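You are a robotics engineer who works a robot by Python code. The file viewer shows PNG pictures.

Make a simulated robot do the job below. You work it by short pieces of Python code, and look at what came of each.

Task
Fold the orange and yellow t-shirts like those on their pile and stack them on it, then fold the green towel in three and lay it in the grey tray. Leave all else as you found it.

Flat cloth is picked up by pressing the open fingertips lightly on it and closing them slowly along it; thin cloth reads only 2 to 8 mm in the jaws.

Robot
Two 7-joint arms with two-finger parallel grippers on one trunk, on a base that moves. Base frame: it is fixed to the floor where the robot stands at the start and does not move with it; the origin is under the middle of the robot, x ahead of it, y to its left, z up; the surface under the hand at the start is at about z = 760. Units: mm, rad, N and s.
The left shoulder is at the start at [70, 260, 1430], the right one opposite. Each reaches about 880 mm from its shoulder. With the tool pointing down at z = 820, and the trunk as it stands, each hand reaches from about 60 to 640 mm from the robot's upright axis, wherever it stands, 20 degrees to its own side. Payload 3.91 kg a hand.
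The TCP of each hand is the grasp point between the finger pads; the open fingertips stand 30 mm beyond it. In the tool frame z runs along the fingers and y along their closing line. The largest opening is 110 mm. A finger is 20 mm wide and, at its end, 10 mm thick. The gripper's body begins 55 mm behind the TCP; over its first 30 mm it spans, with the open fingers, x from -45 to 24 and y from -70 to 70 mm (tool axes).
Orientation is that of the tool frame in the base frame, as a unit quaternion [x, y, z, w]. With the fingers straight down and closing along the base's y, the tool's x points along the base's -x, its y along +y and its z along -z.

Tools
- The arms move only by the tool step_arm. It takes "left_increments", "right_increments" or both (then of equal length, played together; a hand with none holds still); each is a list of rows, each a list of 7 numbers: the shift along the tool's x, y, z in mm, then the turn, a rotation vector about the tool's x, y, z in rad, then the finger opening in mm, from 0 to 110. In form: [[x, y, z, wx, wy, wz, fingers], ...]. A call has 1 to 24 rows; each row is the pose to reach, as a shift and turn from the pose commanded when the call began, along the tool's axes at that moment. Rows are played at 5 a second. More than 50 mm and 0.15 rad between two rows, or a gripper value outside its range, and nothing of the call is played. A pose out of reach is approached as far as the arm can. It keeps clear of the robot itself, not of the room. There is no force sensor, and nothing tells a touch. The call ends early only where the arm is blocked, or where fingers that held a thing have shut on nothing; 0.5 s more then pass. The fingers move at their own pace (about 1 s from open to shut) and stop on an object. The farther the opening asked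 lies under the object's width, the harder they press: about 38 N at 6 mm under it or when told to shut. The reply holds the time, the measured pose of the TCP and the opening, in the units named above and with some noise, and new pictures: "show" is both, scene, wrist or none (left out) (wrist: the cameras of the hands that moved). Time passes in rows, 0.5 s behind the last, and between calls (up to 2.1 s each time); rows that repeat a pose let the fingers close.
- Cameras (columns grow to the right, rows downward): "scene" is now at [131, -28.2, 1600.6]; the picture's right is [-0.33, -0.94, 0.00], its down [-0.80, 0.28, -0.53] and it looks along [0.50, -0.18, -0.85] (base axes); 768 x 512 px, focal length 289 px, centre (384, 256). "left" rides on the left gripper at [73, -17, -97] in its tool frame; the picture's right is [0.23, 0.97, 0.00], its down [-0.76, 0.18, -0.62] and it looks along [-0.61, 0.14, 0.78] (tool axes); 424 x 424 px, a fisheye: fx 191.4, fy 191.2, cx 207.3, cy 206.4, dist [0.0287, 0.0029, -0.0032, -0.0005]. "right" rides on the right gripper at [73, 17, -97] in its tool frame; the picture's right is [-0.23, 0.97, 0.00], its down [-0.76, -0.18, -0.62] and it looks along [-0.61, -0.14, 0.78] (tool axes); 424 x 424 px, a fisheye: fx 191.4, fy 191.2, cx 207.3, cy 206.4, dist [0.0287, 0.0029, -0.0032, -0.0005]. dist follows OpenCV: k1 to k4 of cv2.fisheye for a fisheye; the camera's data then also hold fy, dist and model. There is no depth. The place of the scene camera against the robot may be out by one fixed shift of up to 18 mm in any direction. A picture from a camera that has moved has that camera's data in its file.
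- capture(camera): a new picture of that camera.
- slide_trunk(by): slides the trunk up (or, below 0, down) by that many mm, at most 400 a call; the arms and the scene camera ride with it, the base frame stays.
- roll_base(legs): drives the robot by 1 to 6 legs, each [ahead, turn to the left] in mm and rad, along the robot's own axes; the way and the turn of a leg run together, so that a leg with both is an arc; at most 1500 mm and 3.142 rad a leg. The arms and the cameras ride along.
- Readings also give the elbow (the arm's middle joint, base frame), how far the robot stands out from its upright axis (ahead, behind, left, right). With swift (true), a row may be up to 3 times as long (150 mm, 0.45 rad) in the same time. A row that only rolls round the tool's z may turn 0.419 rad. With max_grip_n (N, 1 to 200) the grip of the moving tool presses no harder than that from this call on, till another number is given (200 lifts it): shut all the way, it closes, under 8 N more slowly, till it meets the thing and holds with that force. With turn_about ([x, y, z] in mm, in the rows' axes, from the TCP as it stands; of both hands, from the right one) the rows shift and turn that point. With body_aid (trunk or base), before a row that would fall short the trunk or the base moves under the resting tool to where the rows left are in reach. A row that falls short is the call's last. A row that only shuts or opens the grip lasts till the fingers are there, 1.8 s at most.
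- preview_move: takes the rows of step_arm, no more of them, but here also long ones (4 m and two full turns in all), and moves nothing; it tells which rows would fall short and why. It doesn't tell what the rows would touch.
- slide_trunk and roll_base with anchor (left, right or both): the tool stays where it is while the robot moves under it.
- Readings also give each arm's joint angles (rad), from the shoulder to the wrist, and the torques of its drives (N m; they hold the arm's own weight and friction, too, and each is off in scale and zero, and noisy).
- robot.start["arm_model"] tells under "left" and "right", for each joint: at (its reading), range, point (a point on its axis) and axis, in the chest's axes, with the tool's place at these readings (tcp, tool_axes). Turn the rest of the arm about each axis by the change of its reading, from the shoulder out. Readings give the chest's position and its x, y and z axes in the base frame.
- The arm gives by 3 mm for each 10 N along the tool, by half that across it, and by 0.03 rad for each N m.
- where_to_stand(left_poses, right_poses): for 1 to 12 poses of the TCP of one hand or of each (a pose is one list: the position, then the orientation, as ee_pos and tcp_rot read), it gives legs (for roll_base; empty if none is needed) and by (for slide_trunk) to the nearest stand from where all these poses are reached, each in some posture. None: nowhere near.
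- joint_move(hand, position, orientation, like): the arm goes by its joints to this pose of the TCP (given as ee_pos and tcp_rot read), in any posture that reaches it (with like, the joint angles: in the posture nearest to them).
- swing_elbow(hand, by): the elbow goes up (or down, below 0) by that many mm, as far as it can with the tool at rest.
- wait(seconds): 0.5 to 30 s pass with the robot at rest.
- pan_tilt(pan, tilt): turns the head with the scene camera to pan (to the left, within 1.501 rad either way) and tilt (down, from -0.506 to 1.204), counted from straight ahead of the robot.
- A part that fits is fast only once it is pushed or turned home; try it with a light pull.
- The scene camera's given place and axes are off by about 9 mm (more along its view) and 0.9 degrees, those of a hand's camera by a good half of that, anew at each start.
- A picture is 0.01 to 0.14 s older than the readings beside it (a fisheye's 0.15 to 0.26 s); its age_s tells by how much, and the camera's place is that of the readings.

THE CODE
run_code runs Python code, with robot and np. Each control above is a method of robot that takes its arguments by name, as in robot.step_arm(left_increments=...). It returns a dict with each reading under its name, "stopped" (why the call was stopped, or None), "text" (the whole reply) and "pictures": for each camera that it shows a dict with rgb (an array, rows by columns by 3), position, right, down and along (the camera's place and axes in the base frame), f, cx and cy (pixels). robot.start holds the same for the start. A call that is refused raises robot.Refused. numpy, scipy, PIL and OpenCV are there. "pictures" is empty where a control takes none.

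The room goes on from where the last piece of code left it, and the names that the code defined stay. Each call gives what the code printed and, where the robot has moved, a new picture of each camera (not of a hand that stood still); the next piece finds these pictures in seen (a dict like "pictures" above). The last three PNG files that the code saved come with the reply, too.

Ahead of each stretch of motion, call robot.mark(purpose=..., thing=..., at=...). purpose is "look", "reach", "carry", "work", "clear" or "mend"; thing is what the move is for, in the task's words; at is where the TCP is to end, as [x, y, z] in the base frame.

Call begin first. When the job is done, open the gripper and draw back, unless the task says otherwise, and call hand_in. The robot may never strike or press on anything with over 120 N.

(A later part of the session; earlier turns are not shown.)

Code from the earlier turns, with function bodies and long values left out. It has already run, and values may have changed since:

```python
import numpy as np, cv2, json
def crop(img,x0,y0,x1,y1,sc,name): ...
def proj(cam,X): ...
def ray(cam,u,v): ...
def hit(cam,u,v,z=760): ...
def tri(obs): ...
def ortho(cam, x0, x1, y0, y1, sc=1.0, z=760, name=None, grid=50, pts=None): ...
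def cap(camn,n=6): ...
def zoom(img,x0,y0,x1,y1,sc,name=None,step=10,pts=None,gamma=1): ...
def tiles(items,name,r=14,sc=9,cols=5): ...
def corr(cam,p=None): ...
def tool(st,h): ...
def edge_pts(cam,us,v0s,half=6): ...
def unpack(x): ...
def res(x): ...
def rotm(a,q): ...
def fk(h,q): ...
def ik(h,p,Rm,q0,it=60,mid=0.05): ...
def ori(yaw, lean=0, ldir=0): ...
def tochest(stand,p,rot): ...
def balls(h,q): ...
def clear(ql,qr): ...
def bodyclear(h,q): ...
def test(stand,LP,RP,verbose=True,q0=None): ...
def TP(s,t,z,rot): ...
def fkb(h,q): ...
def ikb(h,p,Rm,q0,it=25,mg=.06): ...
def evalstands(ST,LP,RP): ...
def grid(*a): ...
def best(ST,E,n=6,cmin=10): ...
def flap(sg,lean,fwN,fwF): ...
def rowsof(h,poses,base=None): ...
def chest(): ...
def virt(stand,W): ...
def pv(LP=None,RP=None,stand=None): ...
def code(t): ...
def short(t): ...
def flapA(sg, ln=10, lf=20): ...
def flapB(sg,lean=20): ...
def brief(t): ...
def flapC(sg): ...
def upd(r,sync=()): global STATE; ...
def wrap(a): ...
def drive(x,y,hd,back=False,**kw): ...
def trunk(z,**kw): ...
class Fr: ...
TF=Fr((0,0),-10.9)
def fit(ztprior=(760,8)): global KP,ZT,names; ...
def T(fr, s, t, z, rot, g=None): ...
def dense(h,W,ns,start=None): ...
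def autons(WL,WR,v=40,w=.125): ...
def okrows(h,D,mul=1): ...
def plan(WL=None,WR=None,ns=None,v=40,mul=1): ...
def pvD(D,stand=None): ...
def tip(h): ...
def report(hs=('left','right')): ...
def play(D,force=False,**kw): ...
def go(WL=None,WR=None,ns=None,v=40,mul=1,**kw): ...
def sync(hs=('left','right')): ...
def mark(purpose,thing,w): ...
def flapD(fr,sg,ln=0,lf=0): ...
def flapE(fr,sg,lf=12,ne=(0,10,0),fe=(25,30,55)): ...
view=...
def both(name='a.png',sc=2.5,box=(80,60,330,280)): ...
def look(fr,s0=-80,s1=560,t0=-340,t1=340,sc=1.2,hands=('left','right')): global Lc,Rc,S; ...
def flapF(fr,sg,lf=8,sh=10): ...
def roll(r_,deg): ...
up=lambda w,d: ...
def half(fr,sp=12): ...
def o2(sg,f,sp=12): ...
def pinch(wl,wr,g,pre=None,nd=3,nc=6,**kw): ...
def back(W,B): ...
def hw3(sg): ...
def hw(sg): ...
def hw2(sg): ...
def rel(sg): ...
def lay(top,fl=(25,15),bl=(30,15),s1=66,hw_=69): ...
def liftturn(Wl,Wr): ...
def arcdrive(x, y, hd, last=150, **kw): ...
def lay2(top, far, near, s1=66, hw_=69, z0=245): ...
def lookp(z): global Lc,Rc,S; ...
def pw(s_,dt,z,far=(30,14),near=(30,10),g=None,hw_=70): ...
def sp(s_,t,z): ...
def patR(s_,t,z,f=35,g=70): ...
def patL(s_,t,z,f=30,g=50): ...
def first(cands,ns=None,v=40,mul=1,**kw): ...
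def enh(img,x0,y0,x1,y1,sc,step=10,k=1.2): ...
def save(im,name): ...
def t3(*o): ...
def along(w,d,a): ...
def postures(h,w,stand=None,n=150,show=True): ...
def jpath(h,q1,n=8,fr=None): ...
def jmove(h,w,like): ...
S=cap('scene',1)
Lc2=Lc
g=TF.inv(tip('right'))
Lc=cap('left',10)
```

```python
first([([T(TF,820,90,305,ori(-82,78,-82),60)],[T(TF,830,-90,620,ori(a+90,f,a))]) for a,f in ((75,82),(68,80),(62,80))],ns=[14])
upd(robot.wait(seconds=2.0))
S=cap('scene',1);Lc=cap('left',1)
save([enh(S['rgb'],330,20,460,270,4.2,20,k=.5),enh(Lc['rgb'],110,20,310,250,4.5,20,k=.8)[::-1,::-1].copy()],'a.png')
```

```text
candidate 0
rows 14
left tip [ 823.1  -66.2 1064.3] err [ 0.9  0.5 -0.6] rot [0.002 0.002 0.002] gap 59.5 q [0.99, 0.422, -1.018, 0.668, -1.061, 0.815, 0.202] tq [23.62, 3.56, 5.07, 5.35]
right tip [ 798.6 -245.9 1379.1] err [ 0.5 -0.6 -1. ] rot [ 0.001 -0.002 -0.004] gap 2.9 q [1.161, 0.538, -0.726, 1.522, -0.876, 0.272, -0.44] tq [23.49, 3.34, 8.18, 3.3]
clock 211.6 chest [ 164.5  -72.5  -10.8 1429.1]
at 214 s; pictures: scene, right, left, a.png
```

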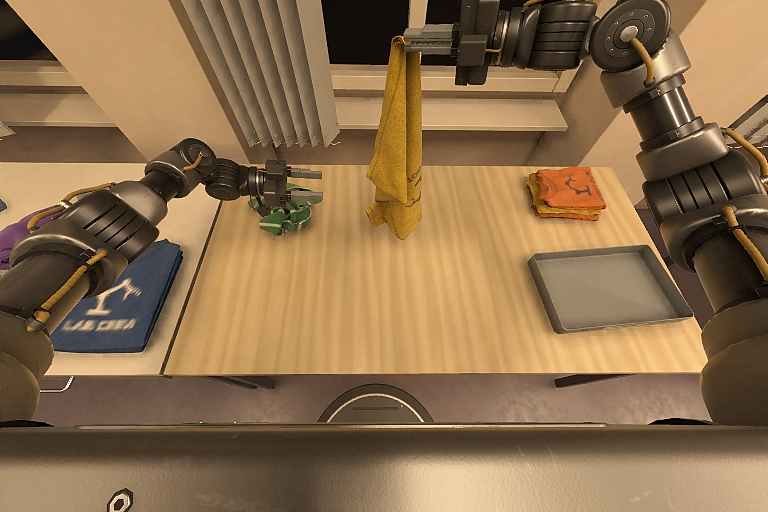

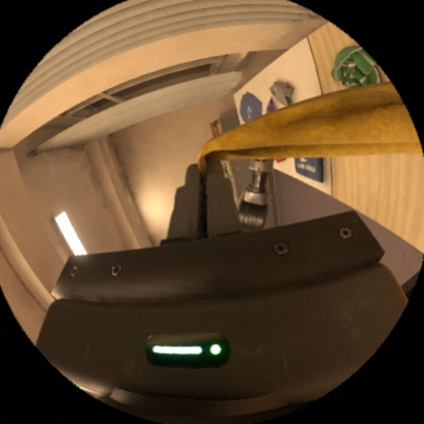

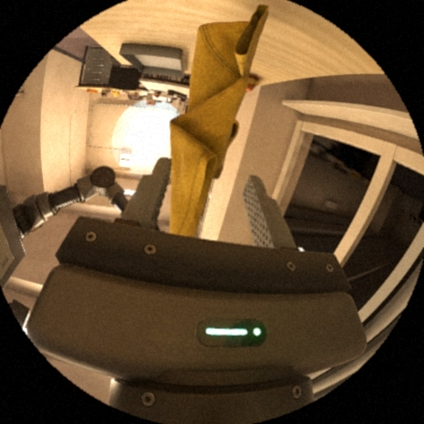

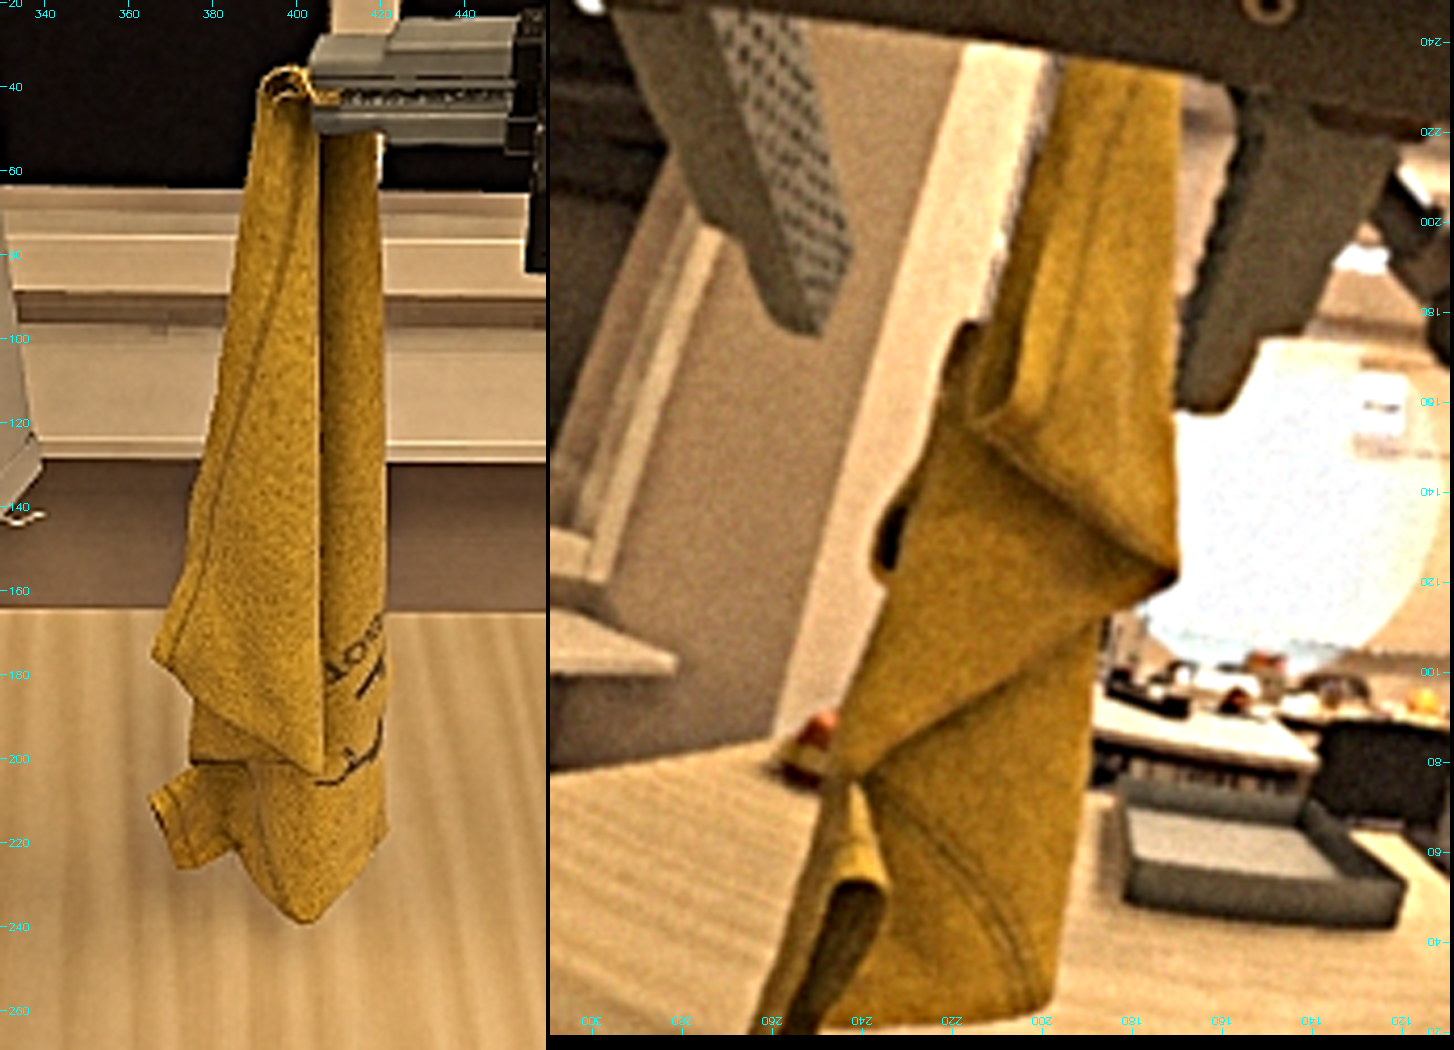

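```python
ims=[]
for i in range(3):
    a=cap('scene',1);b=cap('left',1);ims.append(np.vstack([enh(a['rgb'],355,150,415,210,7,10,k=.4),enh(b['rgb'],165,115,235,185,6,10,k=.8)]))
    if i<2: upd(robot.wait(seconds=.5))
S,Lc=a,b
save(ims,'a.png')
print(t3((S,365.5,175),(Lc,213,155)),t3((S,405.5,203),(Lc,170,122)))
```

```text
(array([ 850.2,  -16.5, 1070.1]), [2.3, 2.3]) (array([ 786.9, -116.6, 1041.9]), [0.1, 0.1])
at 215 s; pictures: scene, a.png
```

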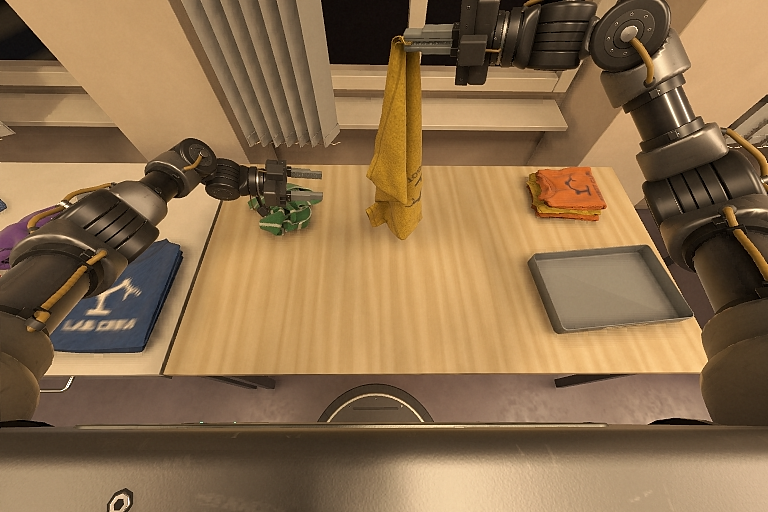

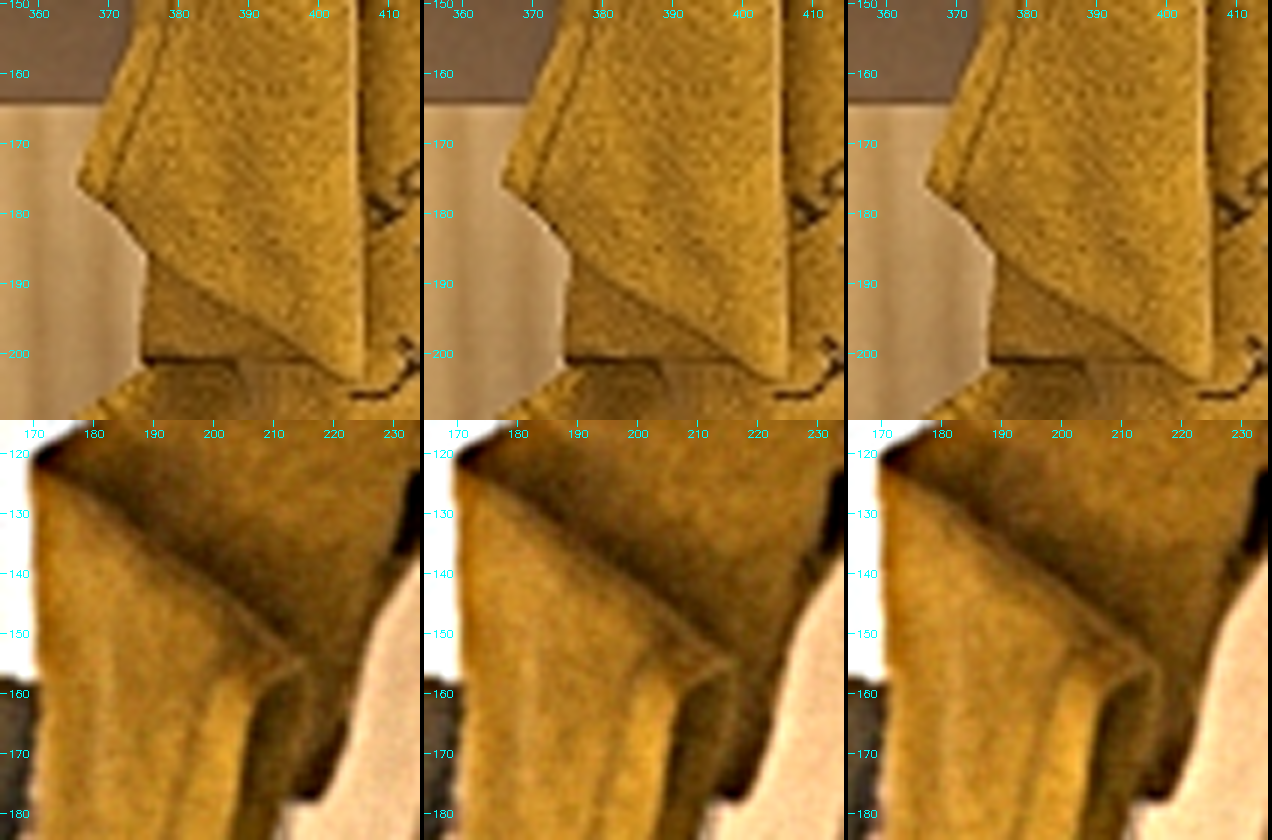

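```python
c=[]
for a,f in ((-98,82),(-92,80),(-86,78)):
    wg=T(TF,842,-41,316,ori(a,f,a),48)
    c.append(([(*along(wg,-45,a)[:2],48),wg,(*wg[:2],0),(*wg[:2],0)],None))
mark('reach','yellow t-shirt',wg)
first(c,ns=[4,4,4,1])
S=cap('scene',1);Lc=cap('left',1)
save([enh(S['rgb'],330,120,430,250,6,20,k=.5),enh(Lc['rgb'],130,60,290,240,4.5,20,k=.8)[::-1,::-1].copy()],'a.png')
```

```text
0 left row 3, 4, 5, 6, 7, 8, 9, 10, 11, 12, 13 (row 3: the arm is stretched; short by 4.0 mm and 0.017 rad
candidate 1
rows 13
left tip [ 819.9 -199.1 1075.2] err [ 0.7  0.4 -0.7] rot [0.002 0.    0.003] gap 3.0 q [1.14, 0.094, -1.63, 0.365, -0.358, 1.236, 0.791] tq [25.43, -0.41, 4.33, 1.39]
clock 223.3 chest [ 164.2  -72.5  -10.8 1429.1]
at 223 s; pictures: scene, left, a.png
```

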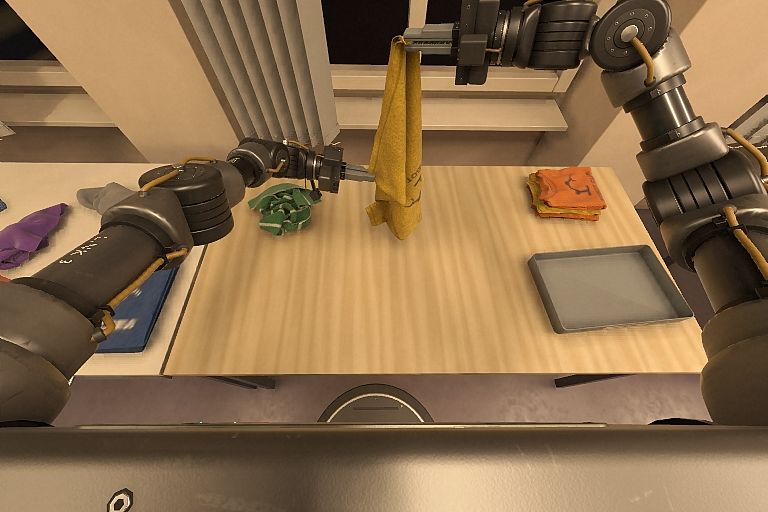

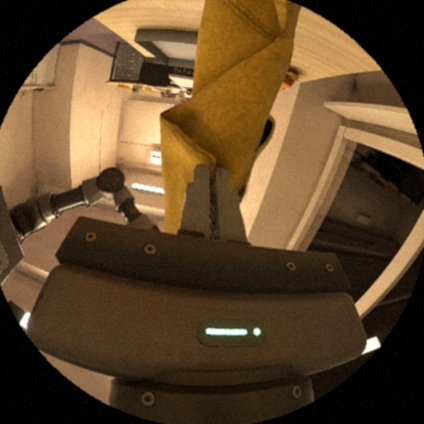

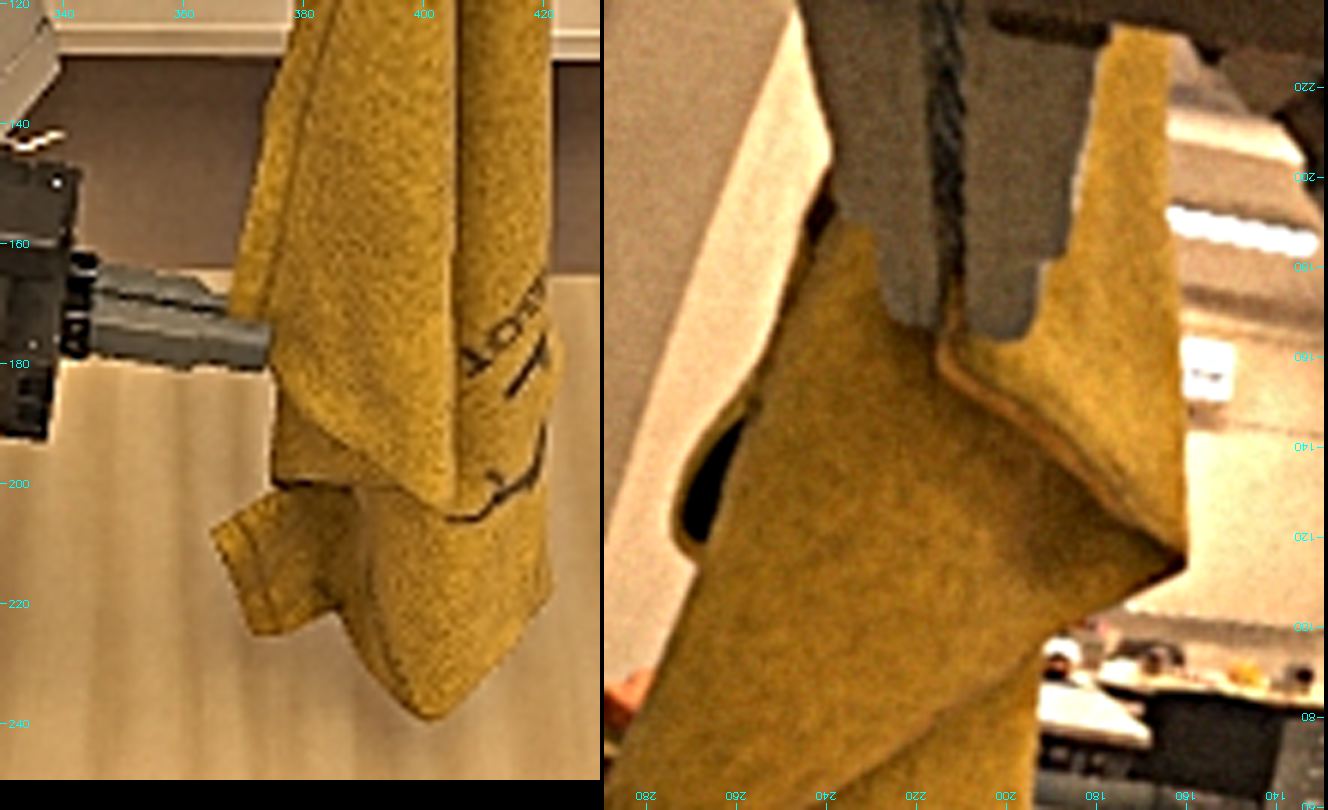

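```python
def hem(u,z,f,sp,hw_=161,vc=-110): return [T(TF,u,vc+sg*hw_,z,o2(sg,f,sp)) for sg in (1,-1)]
c=[]
for u,f,sp in ((930,65,50),(950,70,45),(900,60,55)):
    a,b=hem(u,570,f,sp)
    c.append(([T(TF,870,30,430,o2(1,f/2,68)),a],[T(TF,875,-190,615,o2(-1,82,62)),b]))
mark('work','yellow t-shirt',c[0][0][-1])
first(c,ns=[7,7])
S=cap('scene',1);save(enh(S['rgb'],290,30,520,250,4.5,20,k=.5),'a.png')
```

```text
candidate 0
rows 14
left tip [ 923.3 -126.3 1330.1] err [ 0.4 -0.6  0.2] rot [ 0.004 -0.001  0.002] gap 3.0 q [1.48, 0.628, -1.457, 1.435, -0.337, 0.087, 0.23] tq [24.93, 2.38, 10.57, 0.66]
right tip [ 861.9 -442.8 1329.2] err [-0.1 -0.8 -0.7] rot [-0.001  0.003 -0.001] gap 2.9 q [1.171, 0.691, -0.686, 1.248, -0.935, 0.188, -0.23] tq [23.89, 5.96, 7.2, 2.72]
clock 226.6 chest [ 164.1  -72.8  -10.8 1429.1]
at 227 s; pictures: scene, right, left, a.png
```

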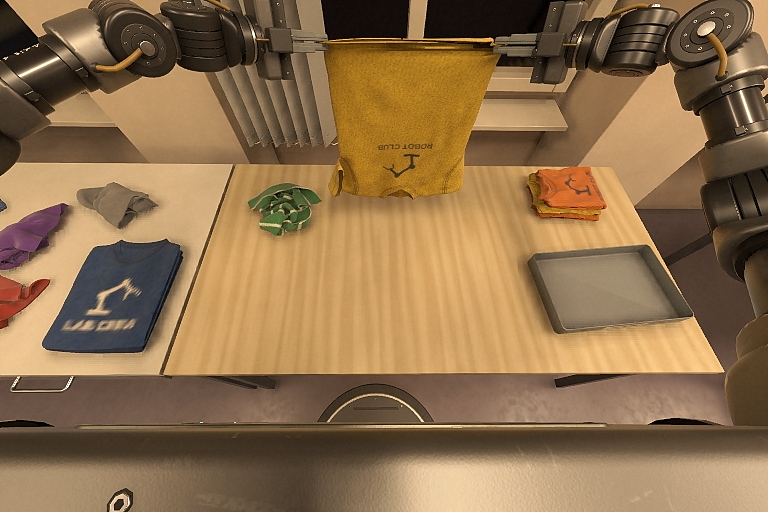

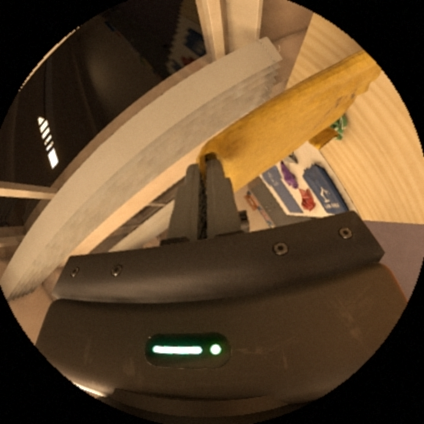

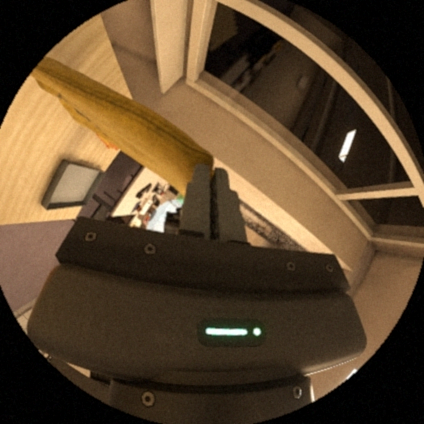

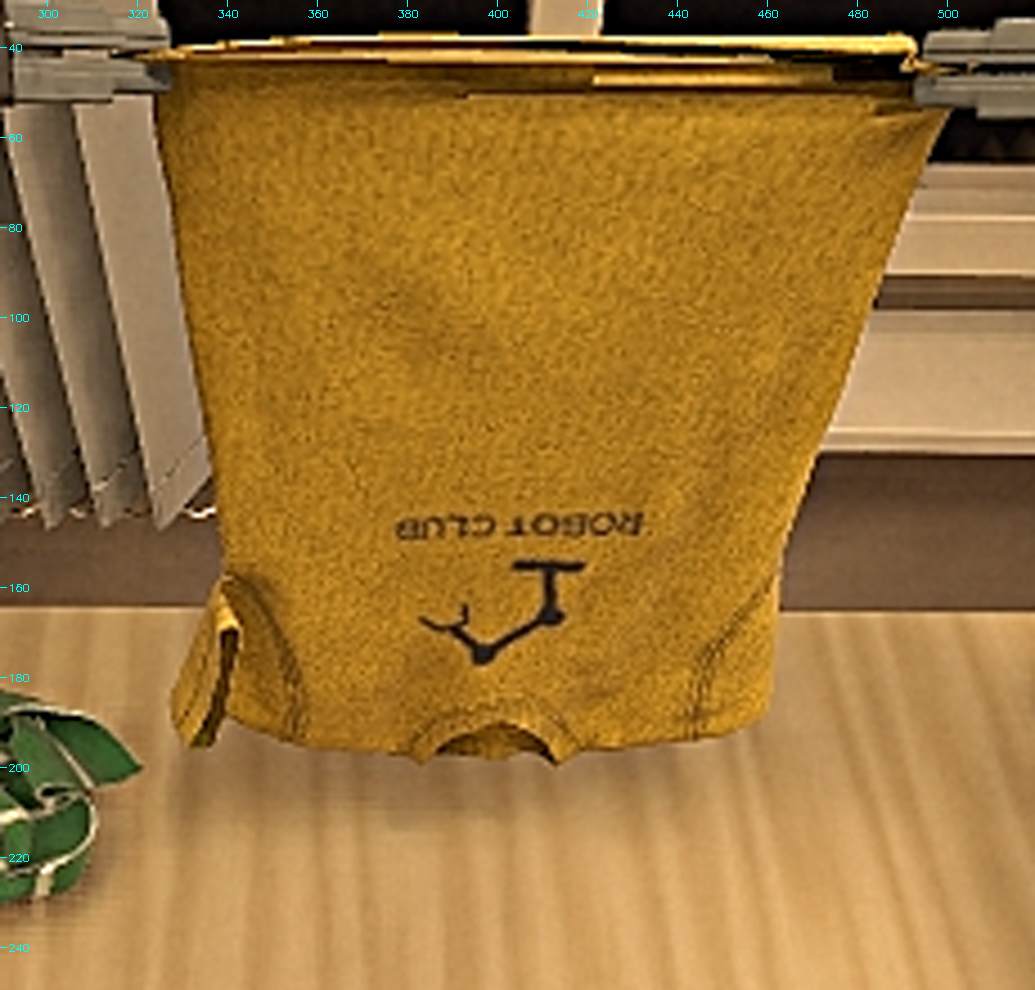

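```python
S=cap('scene');save(zoom(S['rgb'],0,0,768,512,1.6,step=50),'a.png')
Lc=cap('left',3);Rc=cap('right',3)
save([zoom(c['rgb'],0,0,424,424,1.6,step=50) for c in (Lc,Rc)],'b.png')
report()
```

```text
left tip [ 923.3 -126.3 1330.1] err [ 0.4 -0.6  0.2] rot [ 0.004 -0.001  0.002] gap 3.0 q [1.48, 0.628, -1.457, 1.435, -0.337, 0.087, 0.23] tq [24.93, 2.38, 10.57, 0.66]
right tip [ 861.9 -442.8 1329.2] err [-0.1 -0.8 -0.7] rot [-0.001  0.003 -0.001] gap 2.9 q [1.171, 0.691, -0.686, 1.248, -0.935, 0.188, -0.23] tq [23.89, 5.96, 7.2, 2.72]
clock 226.6 chest [ 164.1  -72.8  -10.8 1429.1]
at 230 s; pictures: a.png, b.png
```

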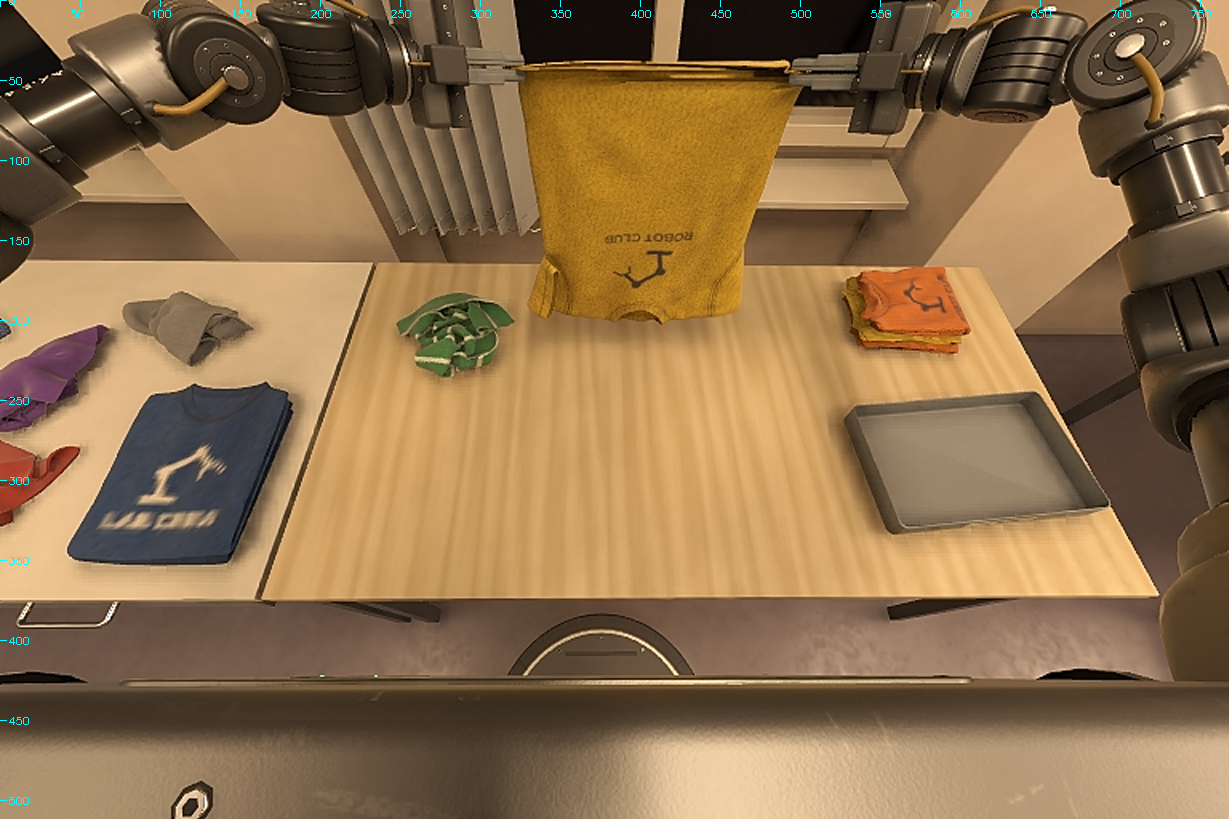

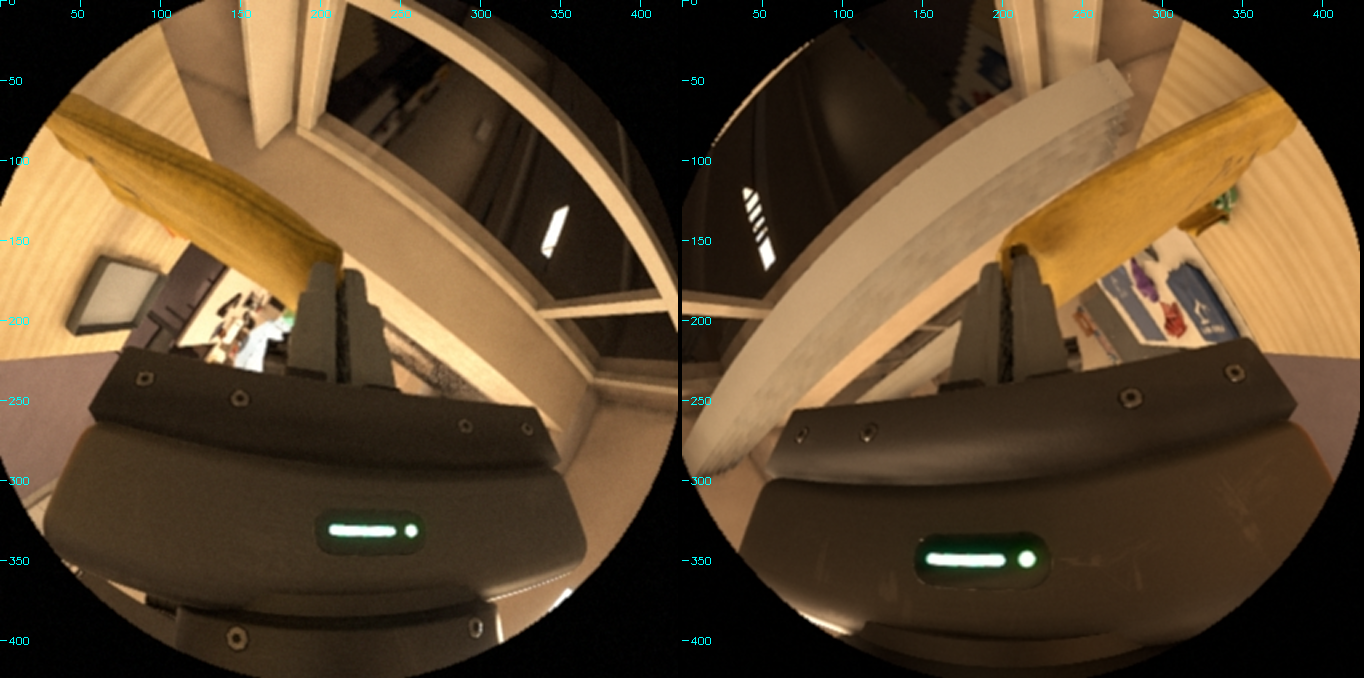

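```python
save(enh(S['rgb'],310,130,490,220,7),'a.png')
save([enh(Lc['rgb'],20,40,140,160,5),enh(Rc['rgb'],290,40,410,160,5)],'b.png')
```

```text
at 230 s; pictures: a.png, b.png
```

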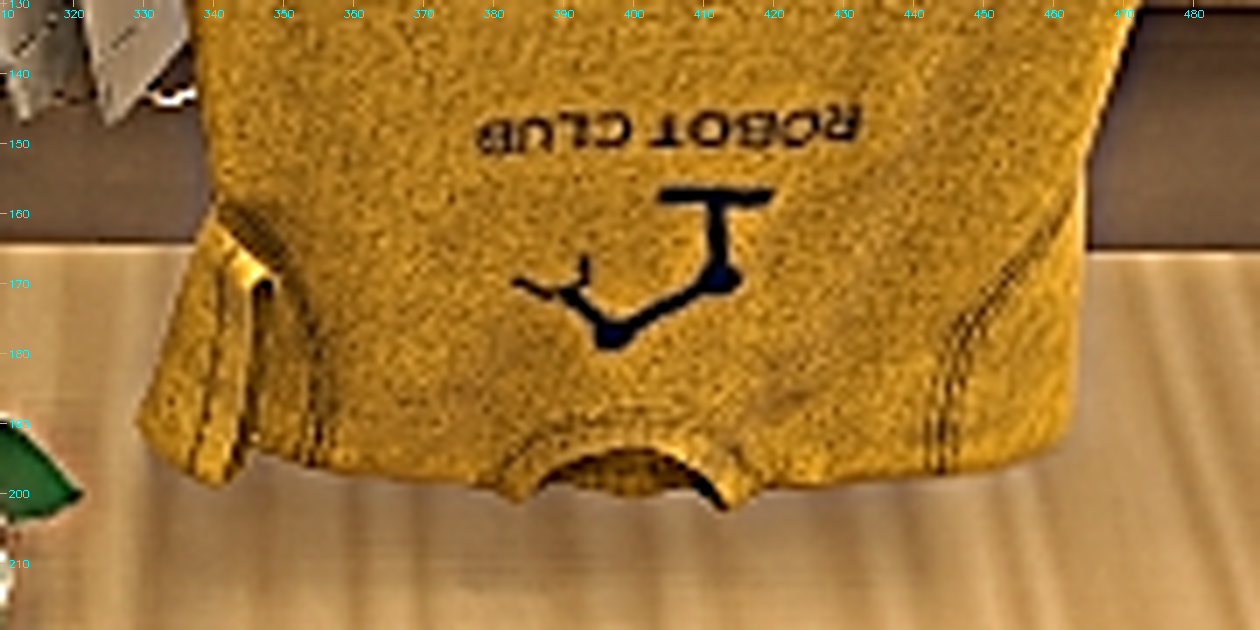

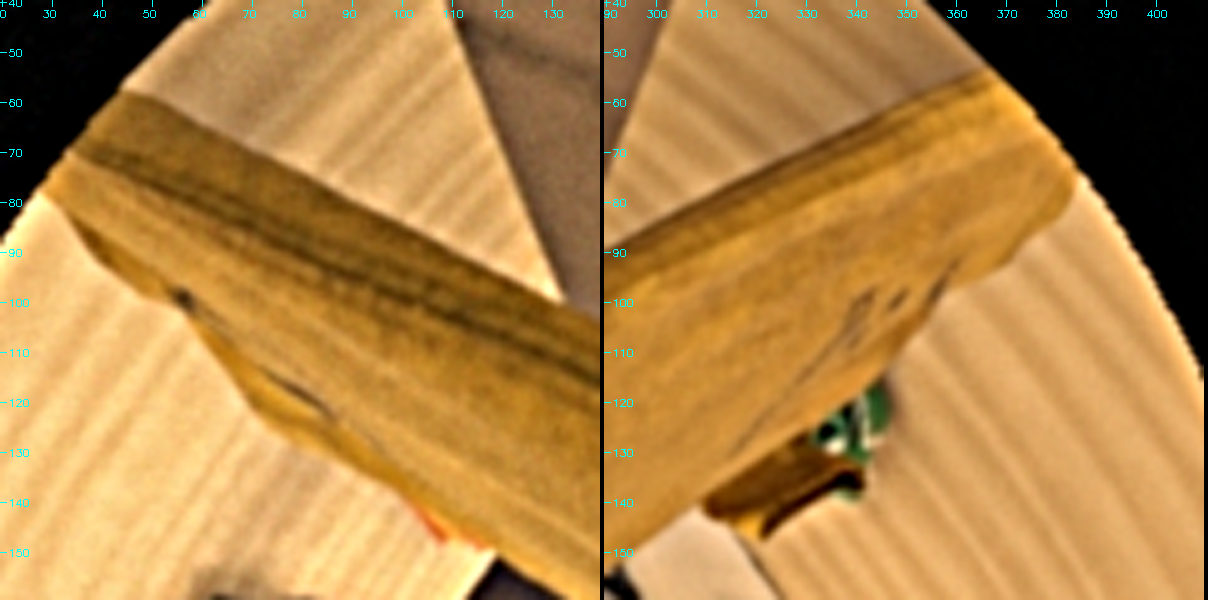

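```python
def hemW(L):
    W=[hem(u,z,f,sp,hw_,vc) for u,z,f,sp,hw_,vc in L];return [w[0] for w in W],[w[1] for w in W]
c=chest();st=np.array([*TF.p(260,-40,0)[:2],c[2],c[3]])
path=[(1012,495,65,50,161,-110),(955,430,63,48,161,-118),(900,378,62,46,161,-185),(845,325,60,44,161,-240),(710,200,55,38,161,-235),(575,75,48,32,161,-225),(500,24,45,30,161,-225)]
WL,WR=hemW(path)
for z in (1429,1390):
    st[3]=z
    print(z,pv(WL,WR,stand=st)['text'][:700])
```

```text
1429 every row is in reach
1390 every row is in reach
at 230 s; pictures: scene
```

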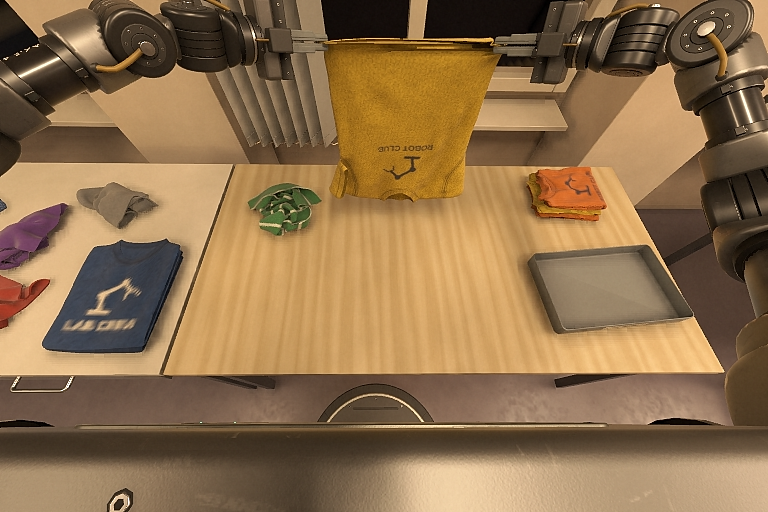

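```python
mark('carry','yellow t-shirt',WL[-1])
upd(robot.roll_base(legs=[[85,0]]),('left','right'));trunk(1388)
print(TF.inv(tip('left')),TF.inv(tip('right')))
go(WL[:4],WR[:4],v=30)
S=cap('scene');save(enh(S['rgb'],250,80,560,330,4,step=20),'a.png')
Lc=cap('left',3);Rc=cap('right',3)
save([zoom(c['rgb'],0,0,424,300,1.8,step=50) for c in (Lc,Rc)],'b.png')
```

```text
[ 246.7  -88.1  -10.9 1390.9]
[1016.24291929   49.51925534 1289.14276207] [1014.50800309 -271.84609996 1289.2322674 ]
rows 13
left tip [ 815.8 -237.5 1083.9] err [ 1.  -0.1 -1. ] rot [0.001 0.004 0.   ] gap 3.0 q [1.047, 0.49, -1.593, 1.864, 0.021, -0.607, -0.003] tq [19.73, 1.93, 8.26, 4.43]
right tip [ 756.1 -553.2 1083.8] err [ 2.2  0.4 -1.2] rot [ 0.004  0.001 -0.002] gap 2.9 q [0.358, 1.084, -0.466, 1.653, -0.576, 0.293, -0.272] tq [13.84, 15.71, 8.81, 2.73]
clock 236.6 chest [ 249.   -88.6  -10.9 1388.9]
at 238 s; pictures: scene, right, left, a.png, b.png
```

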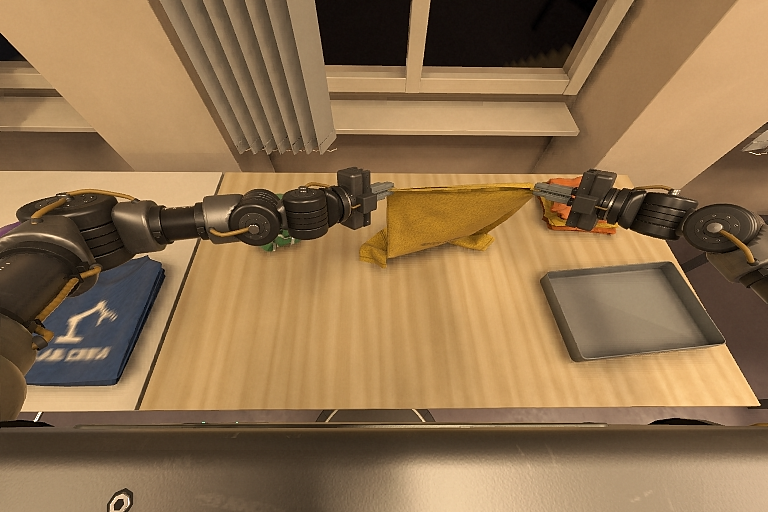

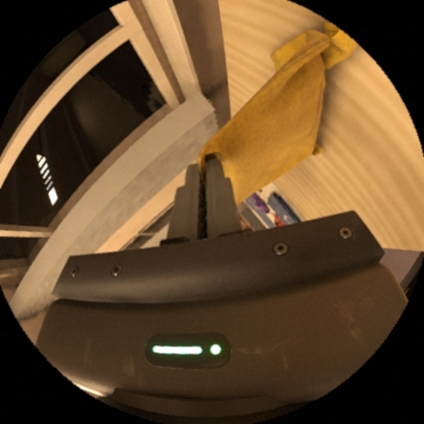

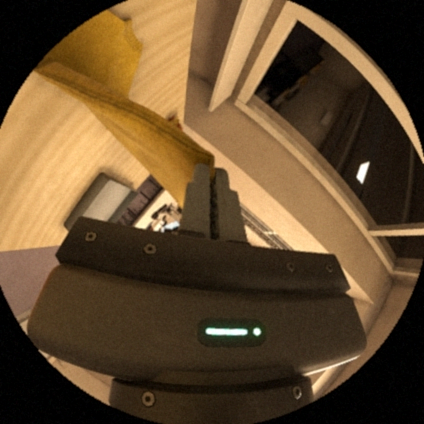

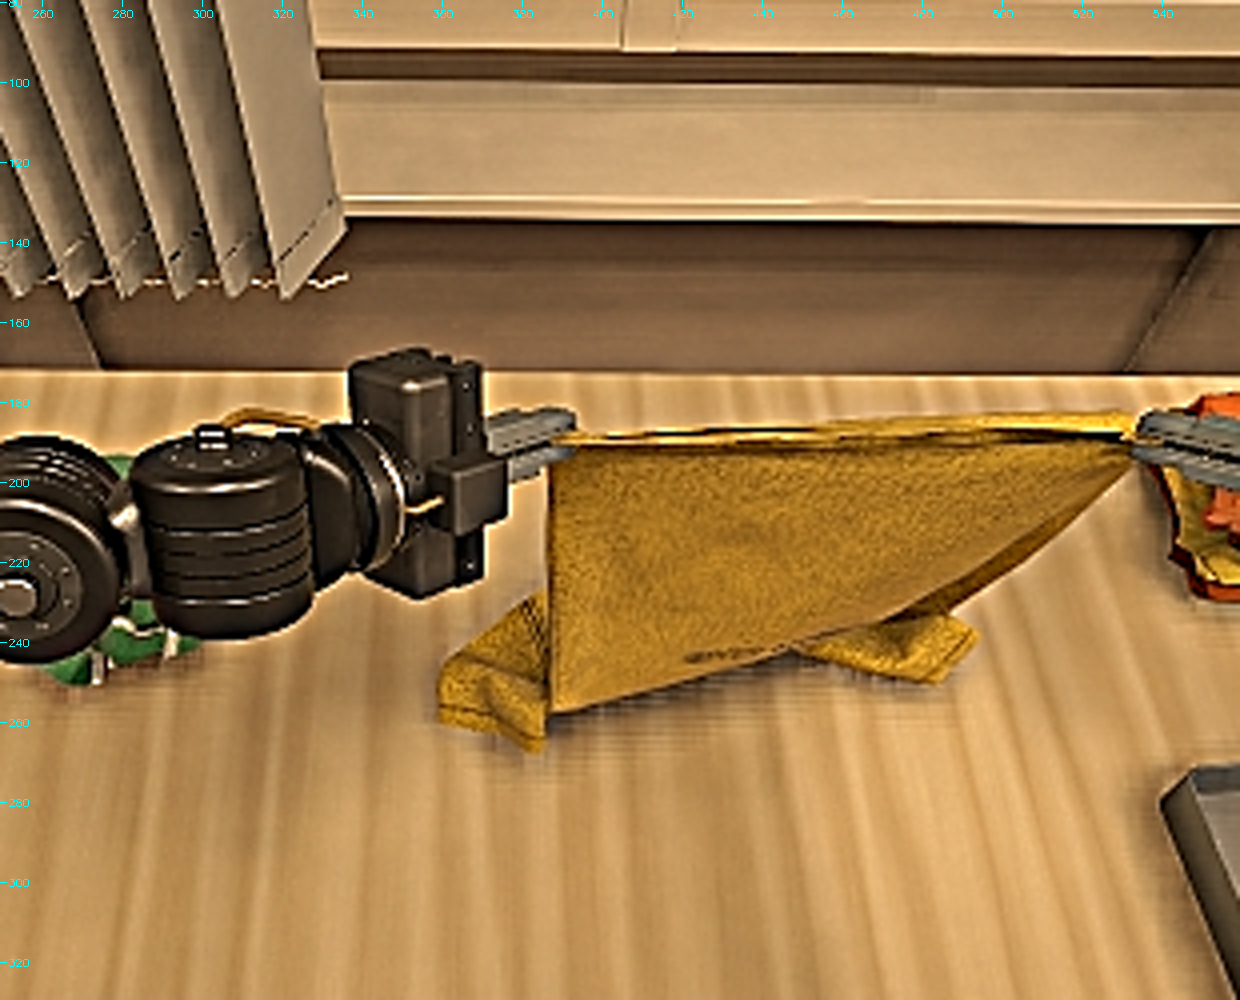

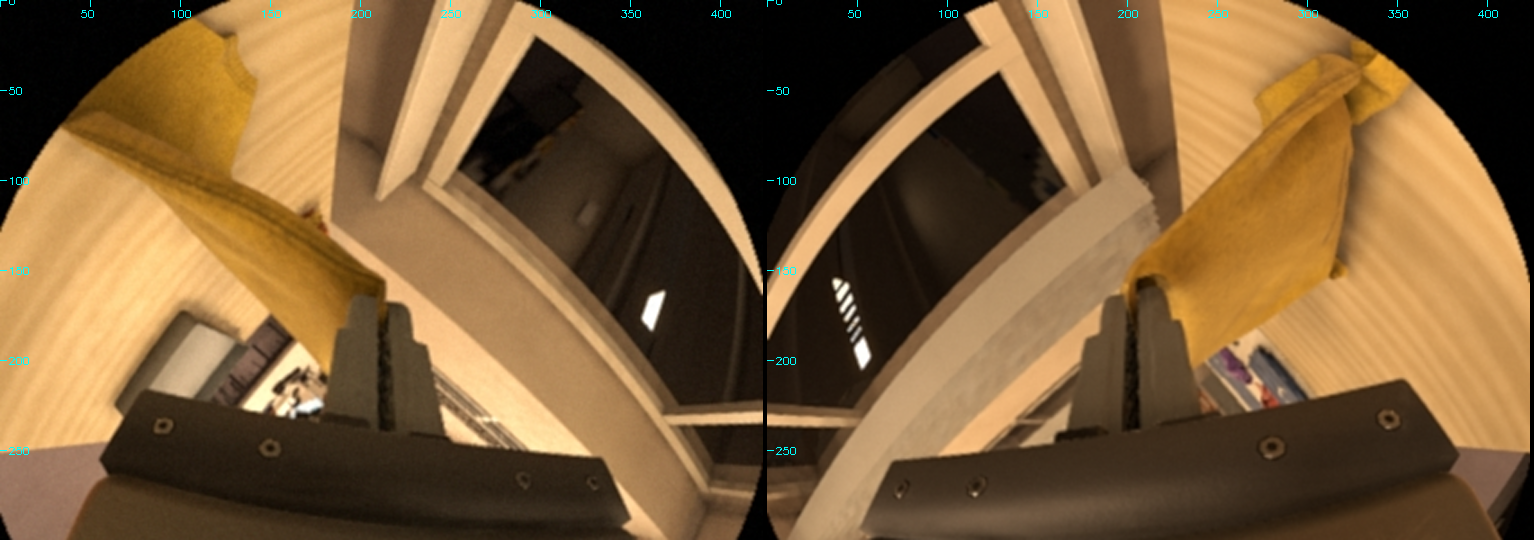

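```python
view(TF,S,600,1150,-560,200,1.6,'a.png')
save([enh(Lc['rgb'],20,0,170,130,4.5),enh(Rc['rgb'],240,0,390,130,4.5)],'b.png')
for nm,c_,px in (('L collar',Lc,(125,20)),('L collar2',Lc,(141,45)),('L shoulder',Lc,(128,97)),('Rsl tip',Rc,(355,48)),('Rsl b',Rc,(330,70)),('R far',Rc,(272,55)),('R far2',Rc,(280,75))):
    print(nm,TF.inv(hit(corr(c_),*px,765)).round())
```

```text
L collar [1009. -143.  765.]
L collar2 [1038. -227.  765.]
L shoulder [ 969. -359.  765.]
Rsl tip [ 876. -353.  765.]
Rsl b [ 898. -277.  765.]
R far [1038. -212.  765.]
R far2 [1005. -167.  765.]
at 238 s; pictures: a.png, b.png
```

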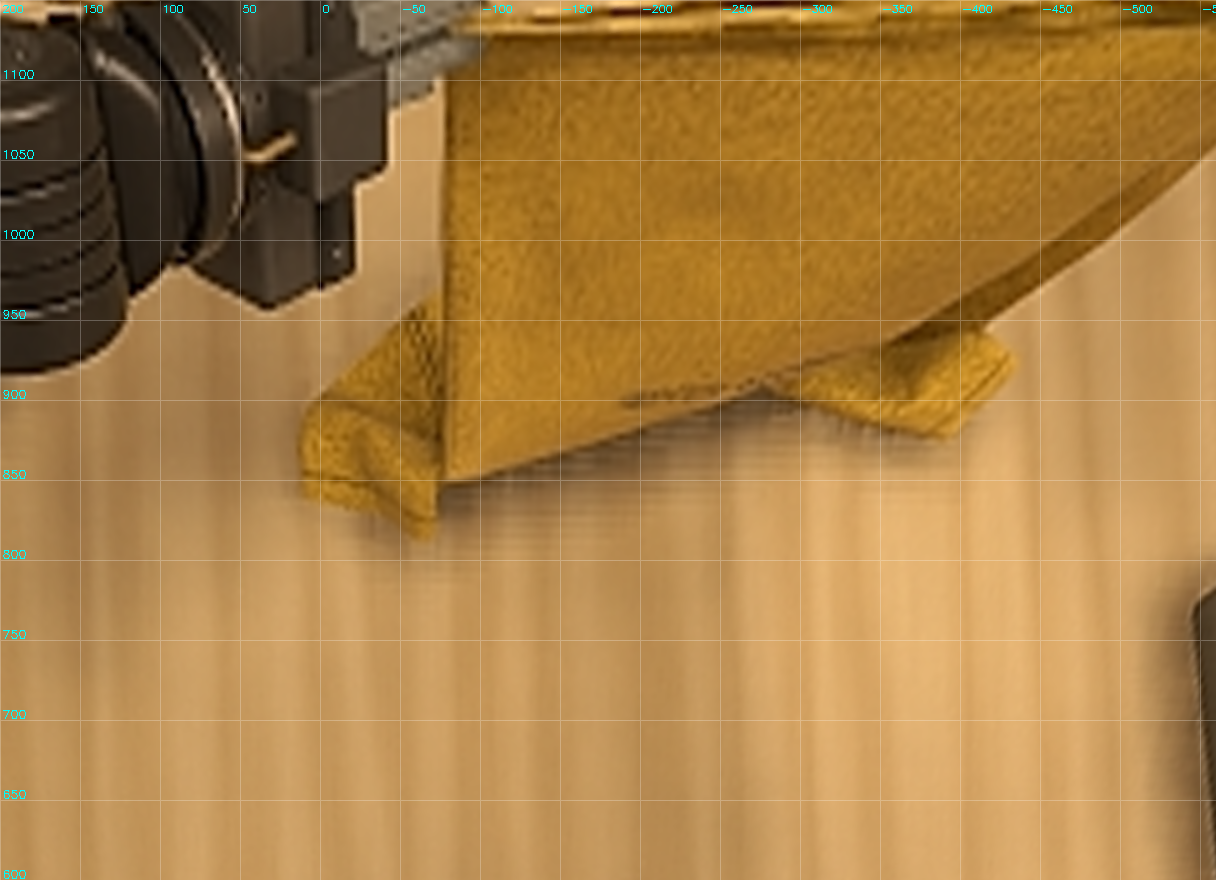

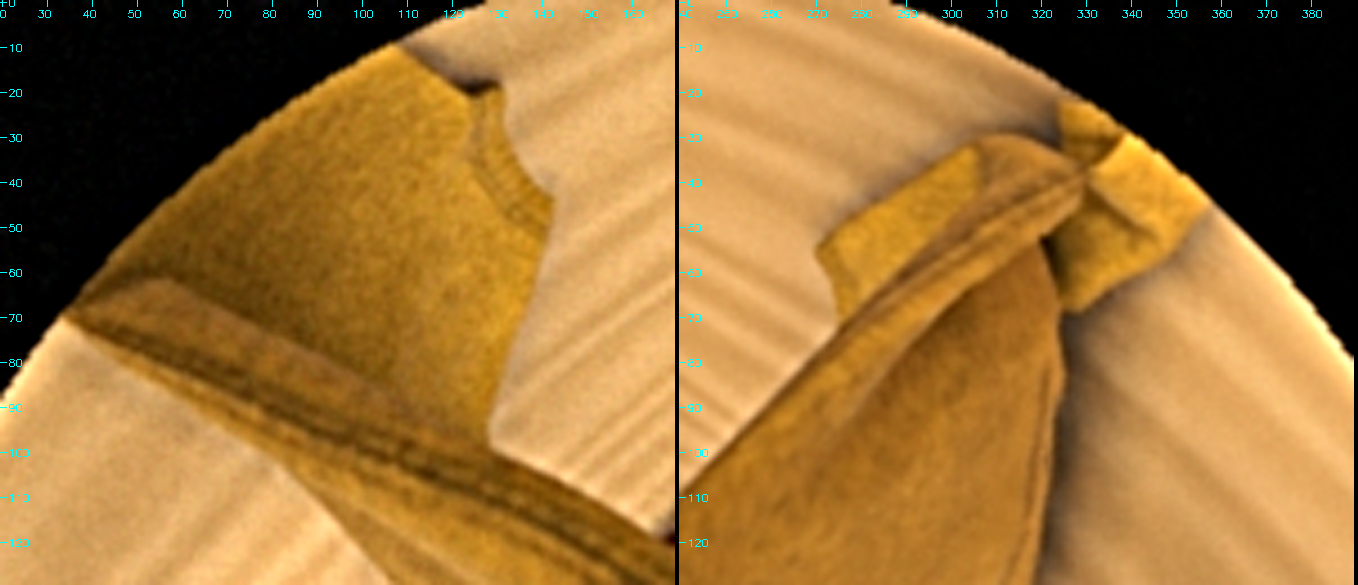

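```python
WL,WR=hemW([(700,200,55,38,161,-228),(575,80,48,32,161,-215),(492,26,45,30,161,-212)])
go(WL,WR,v=35)
look(TF,430,1080,-560,150,1.2)
```

```text
rows 14
left tip [ 474.3 -143.7  786. ] err [ 0.8 -0.6  0. ] rot [ 0.003  0.001 -0.   ] gap 3.0 q [0.14, 0.346, -1.906, 1.665, 1.018, -0.557, -0.794] tq [2.25, -0.48, 0.92, 7.6]
right tip [ 413.9 -457.9  786. ] err [1.5 1.4 0.1] rot [ 0.001  0.007 -0.   ] gap 2.9 q [-0.607, 0.918, -0.588, 1.709, 0.117, 0.169, -0.693] tq [-0.83, 12.31, 2.56, 3.8]
clock 241.3 chest [ 249.5  -89.   -10.9 1388.3]
at 242 s; pictures: scene, right, left, a.png, b.png
```

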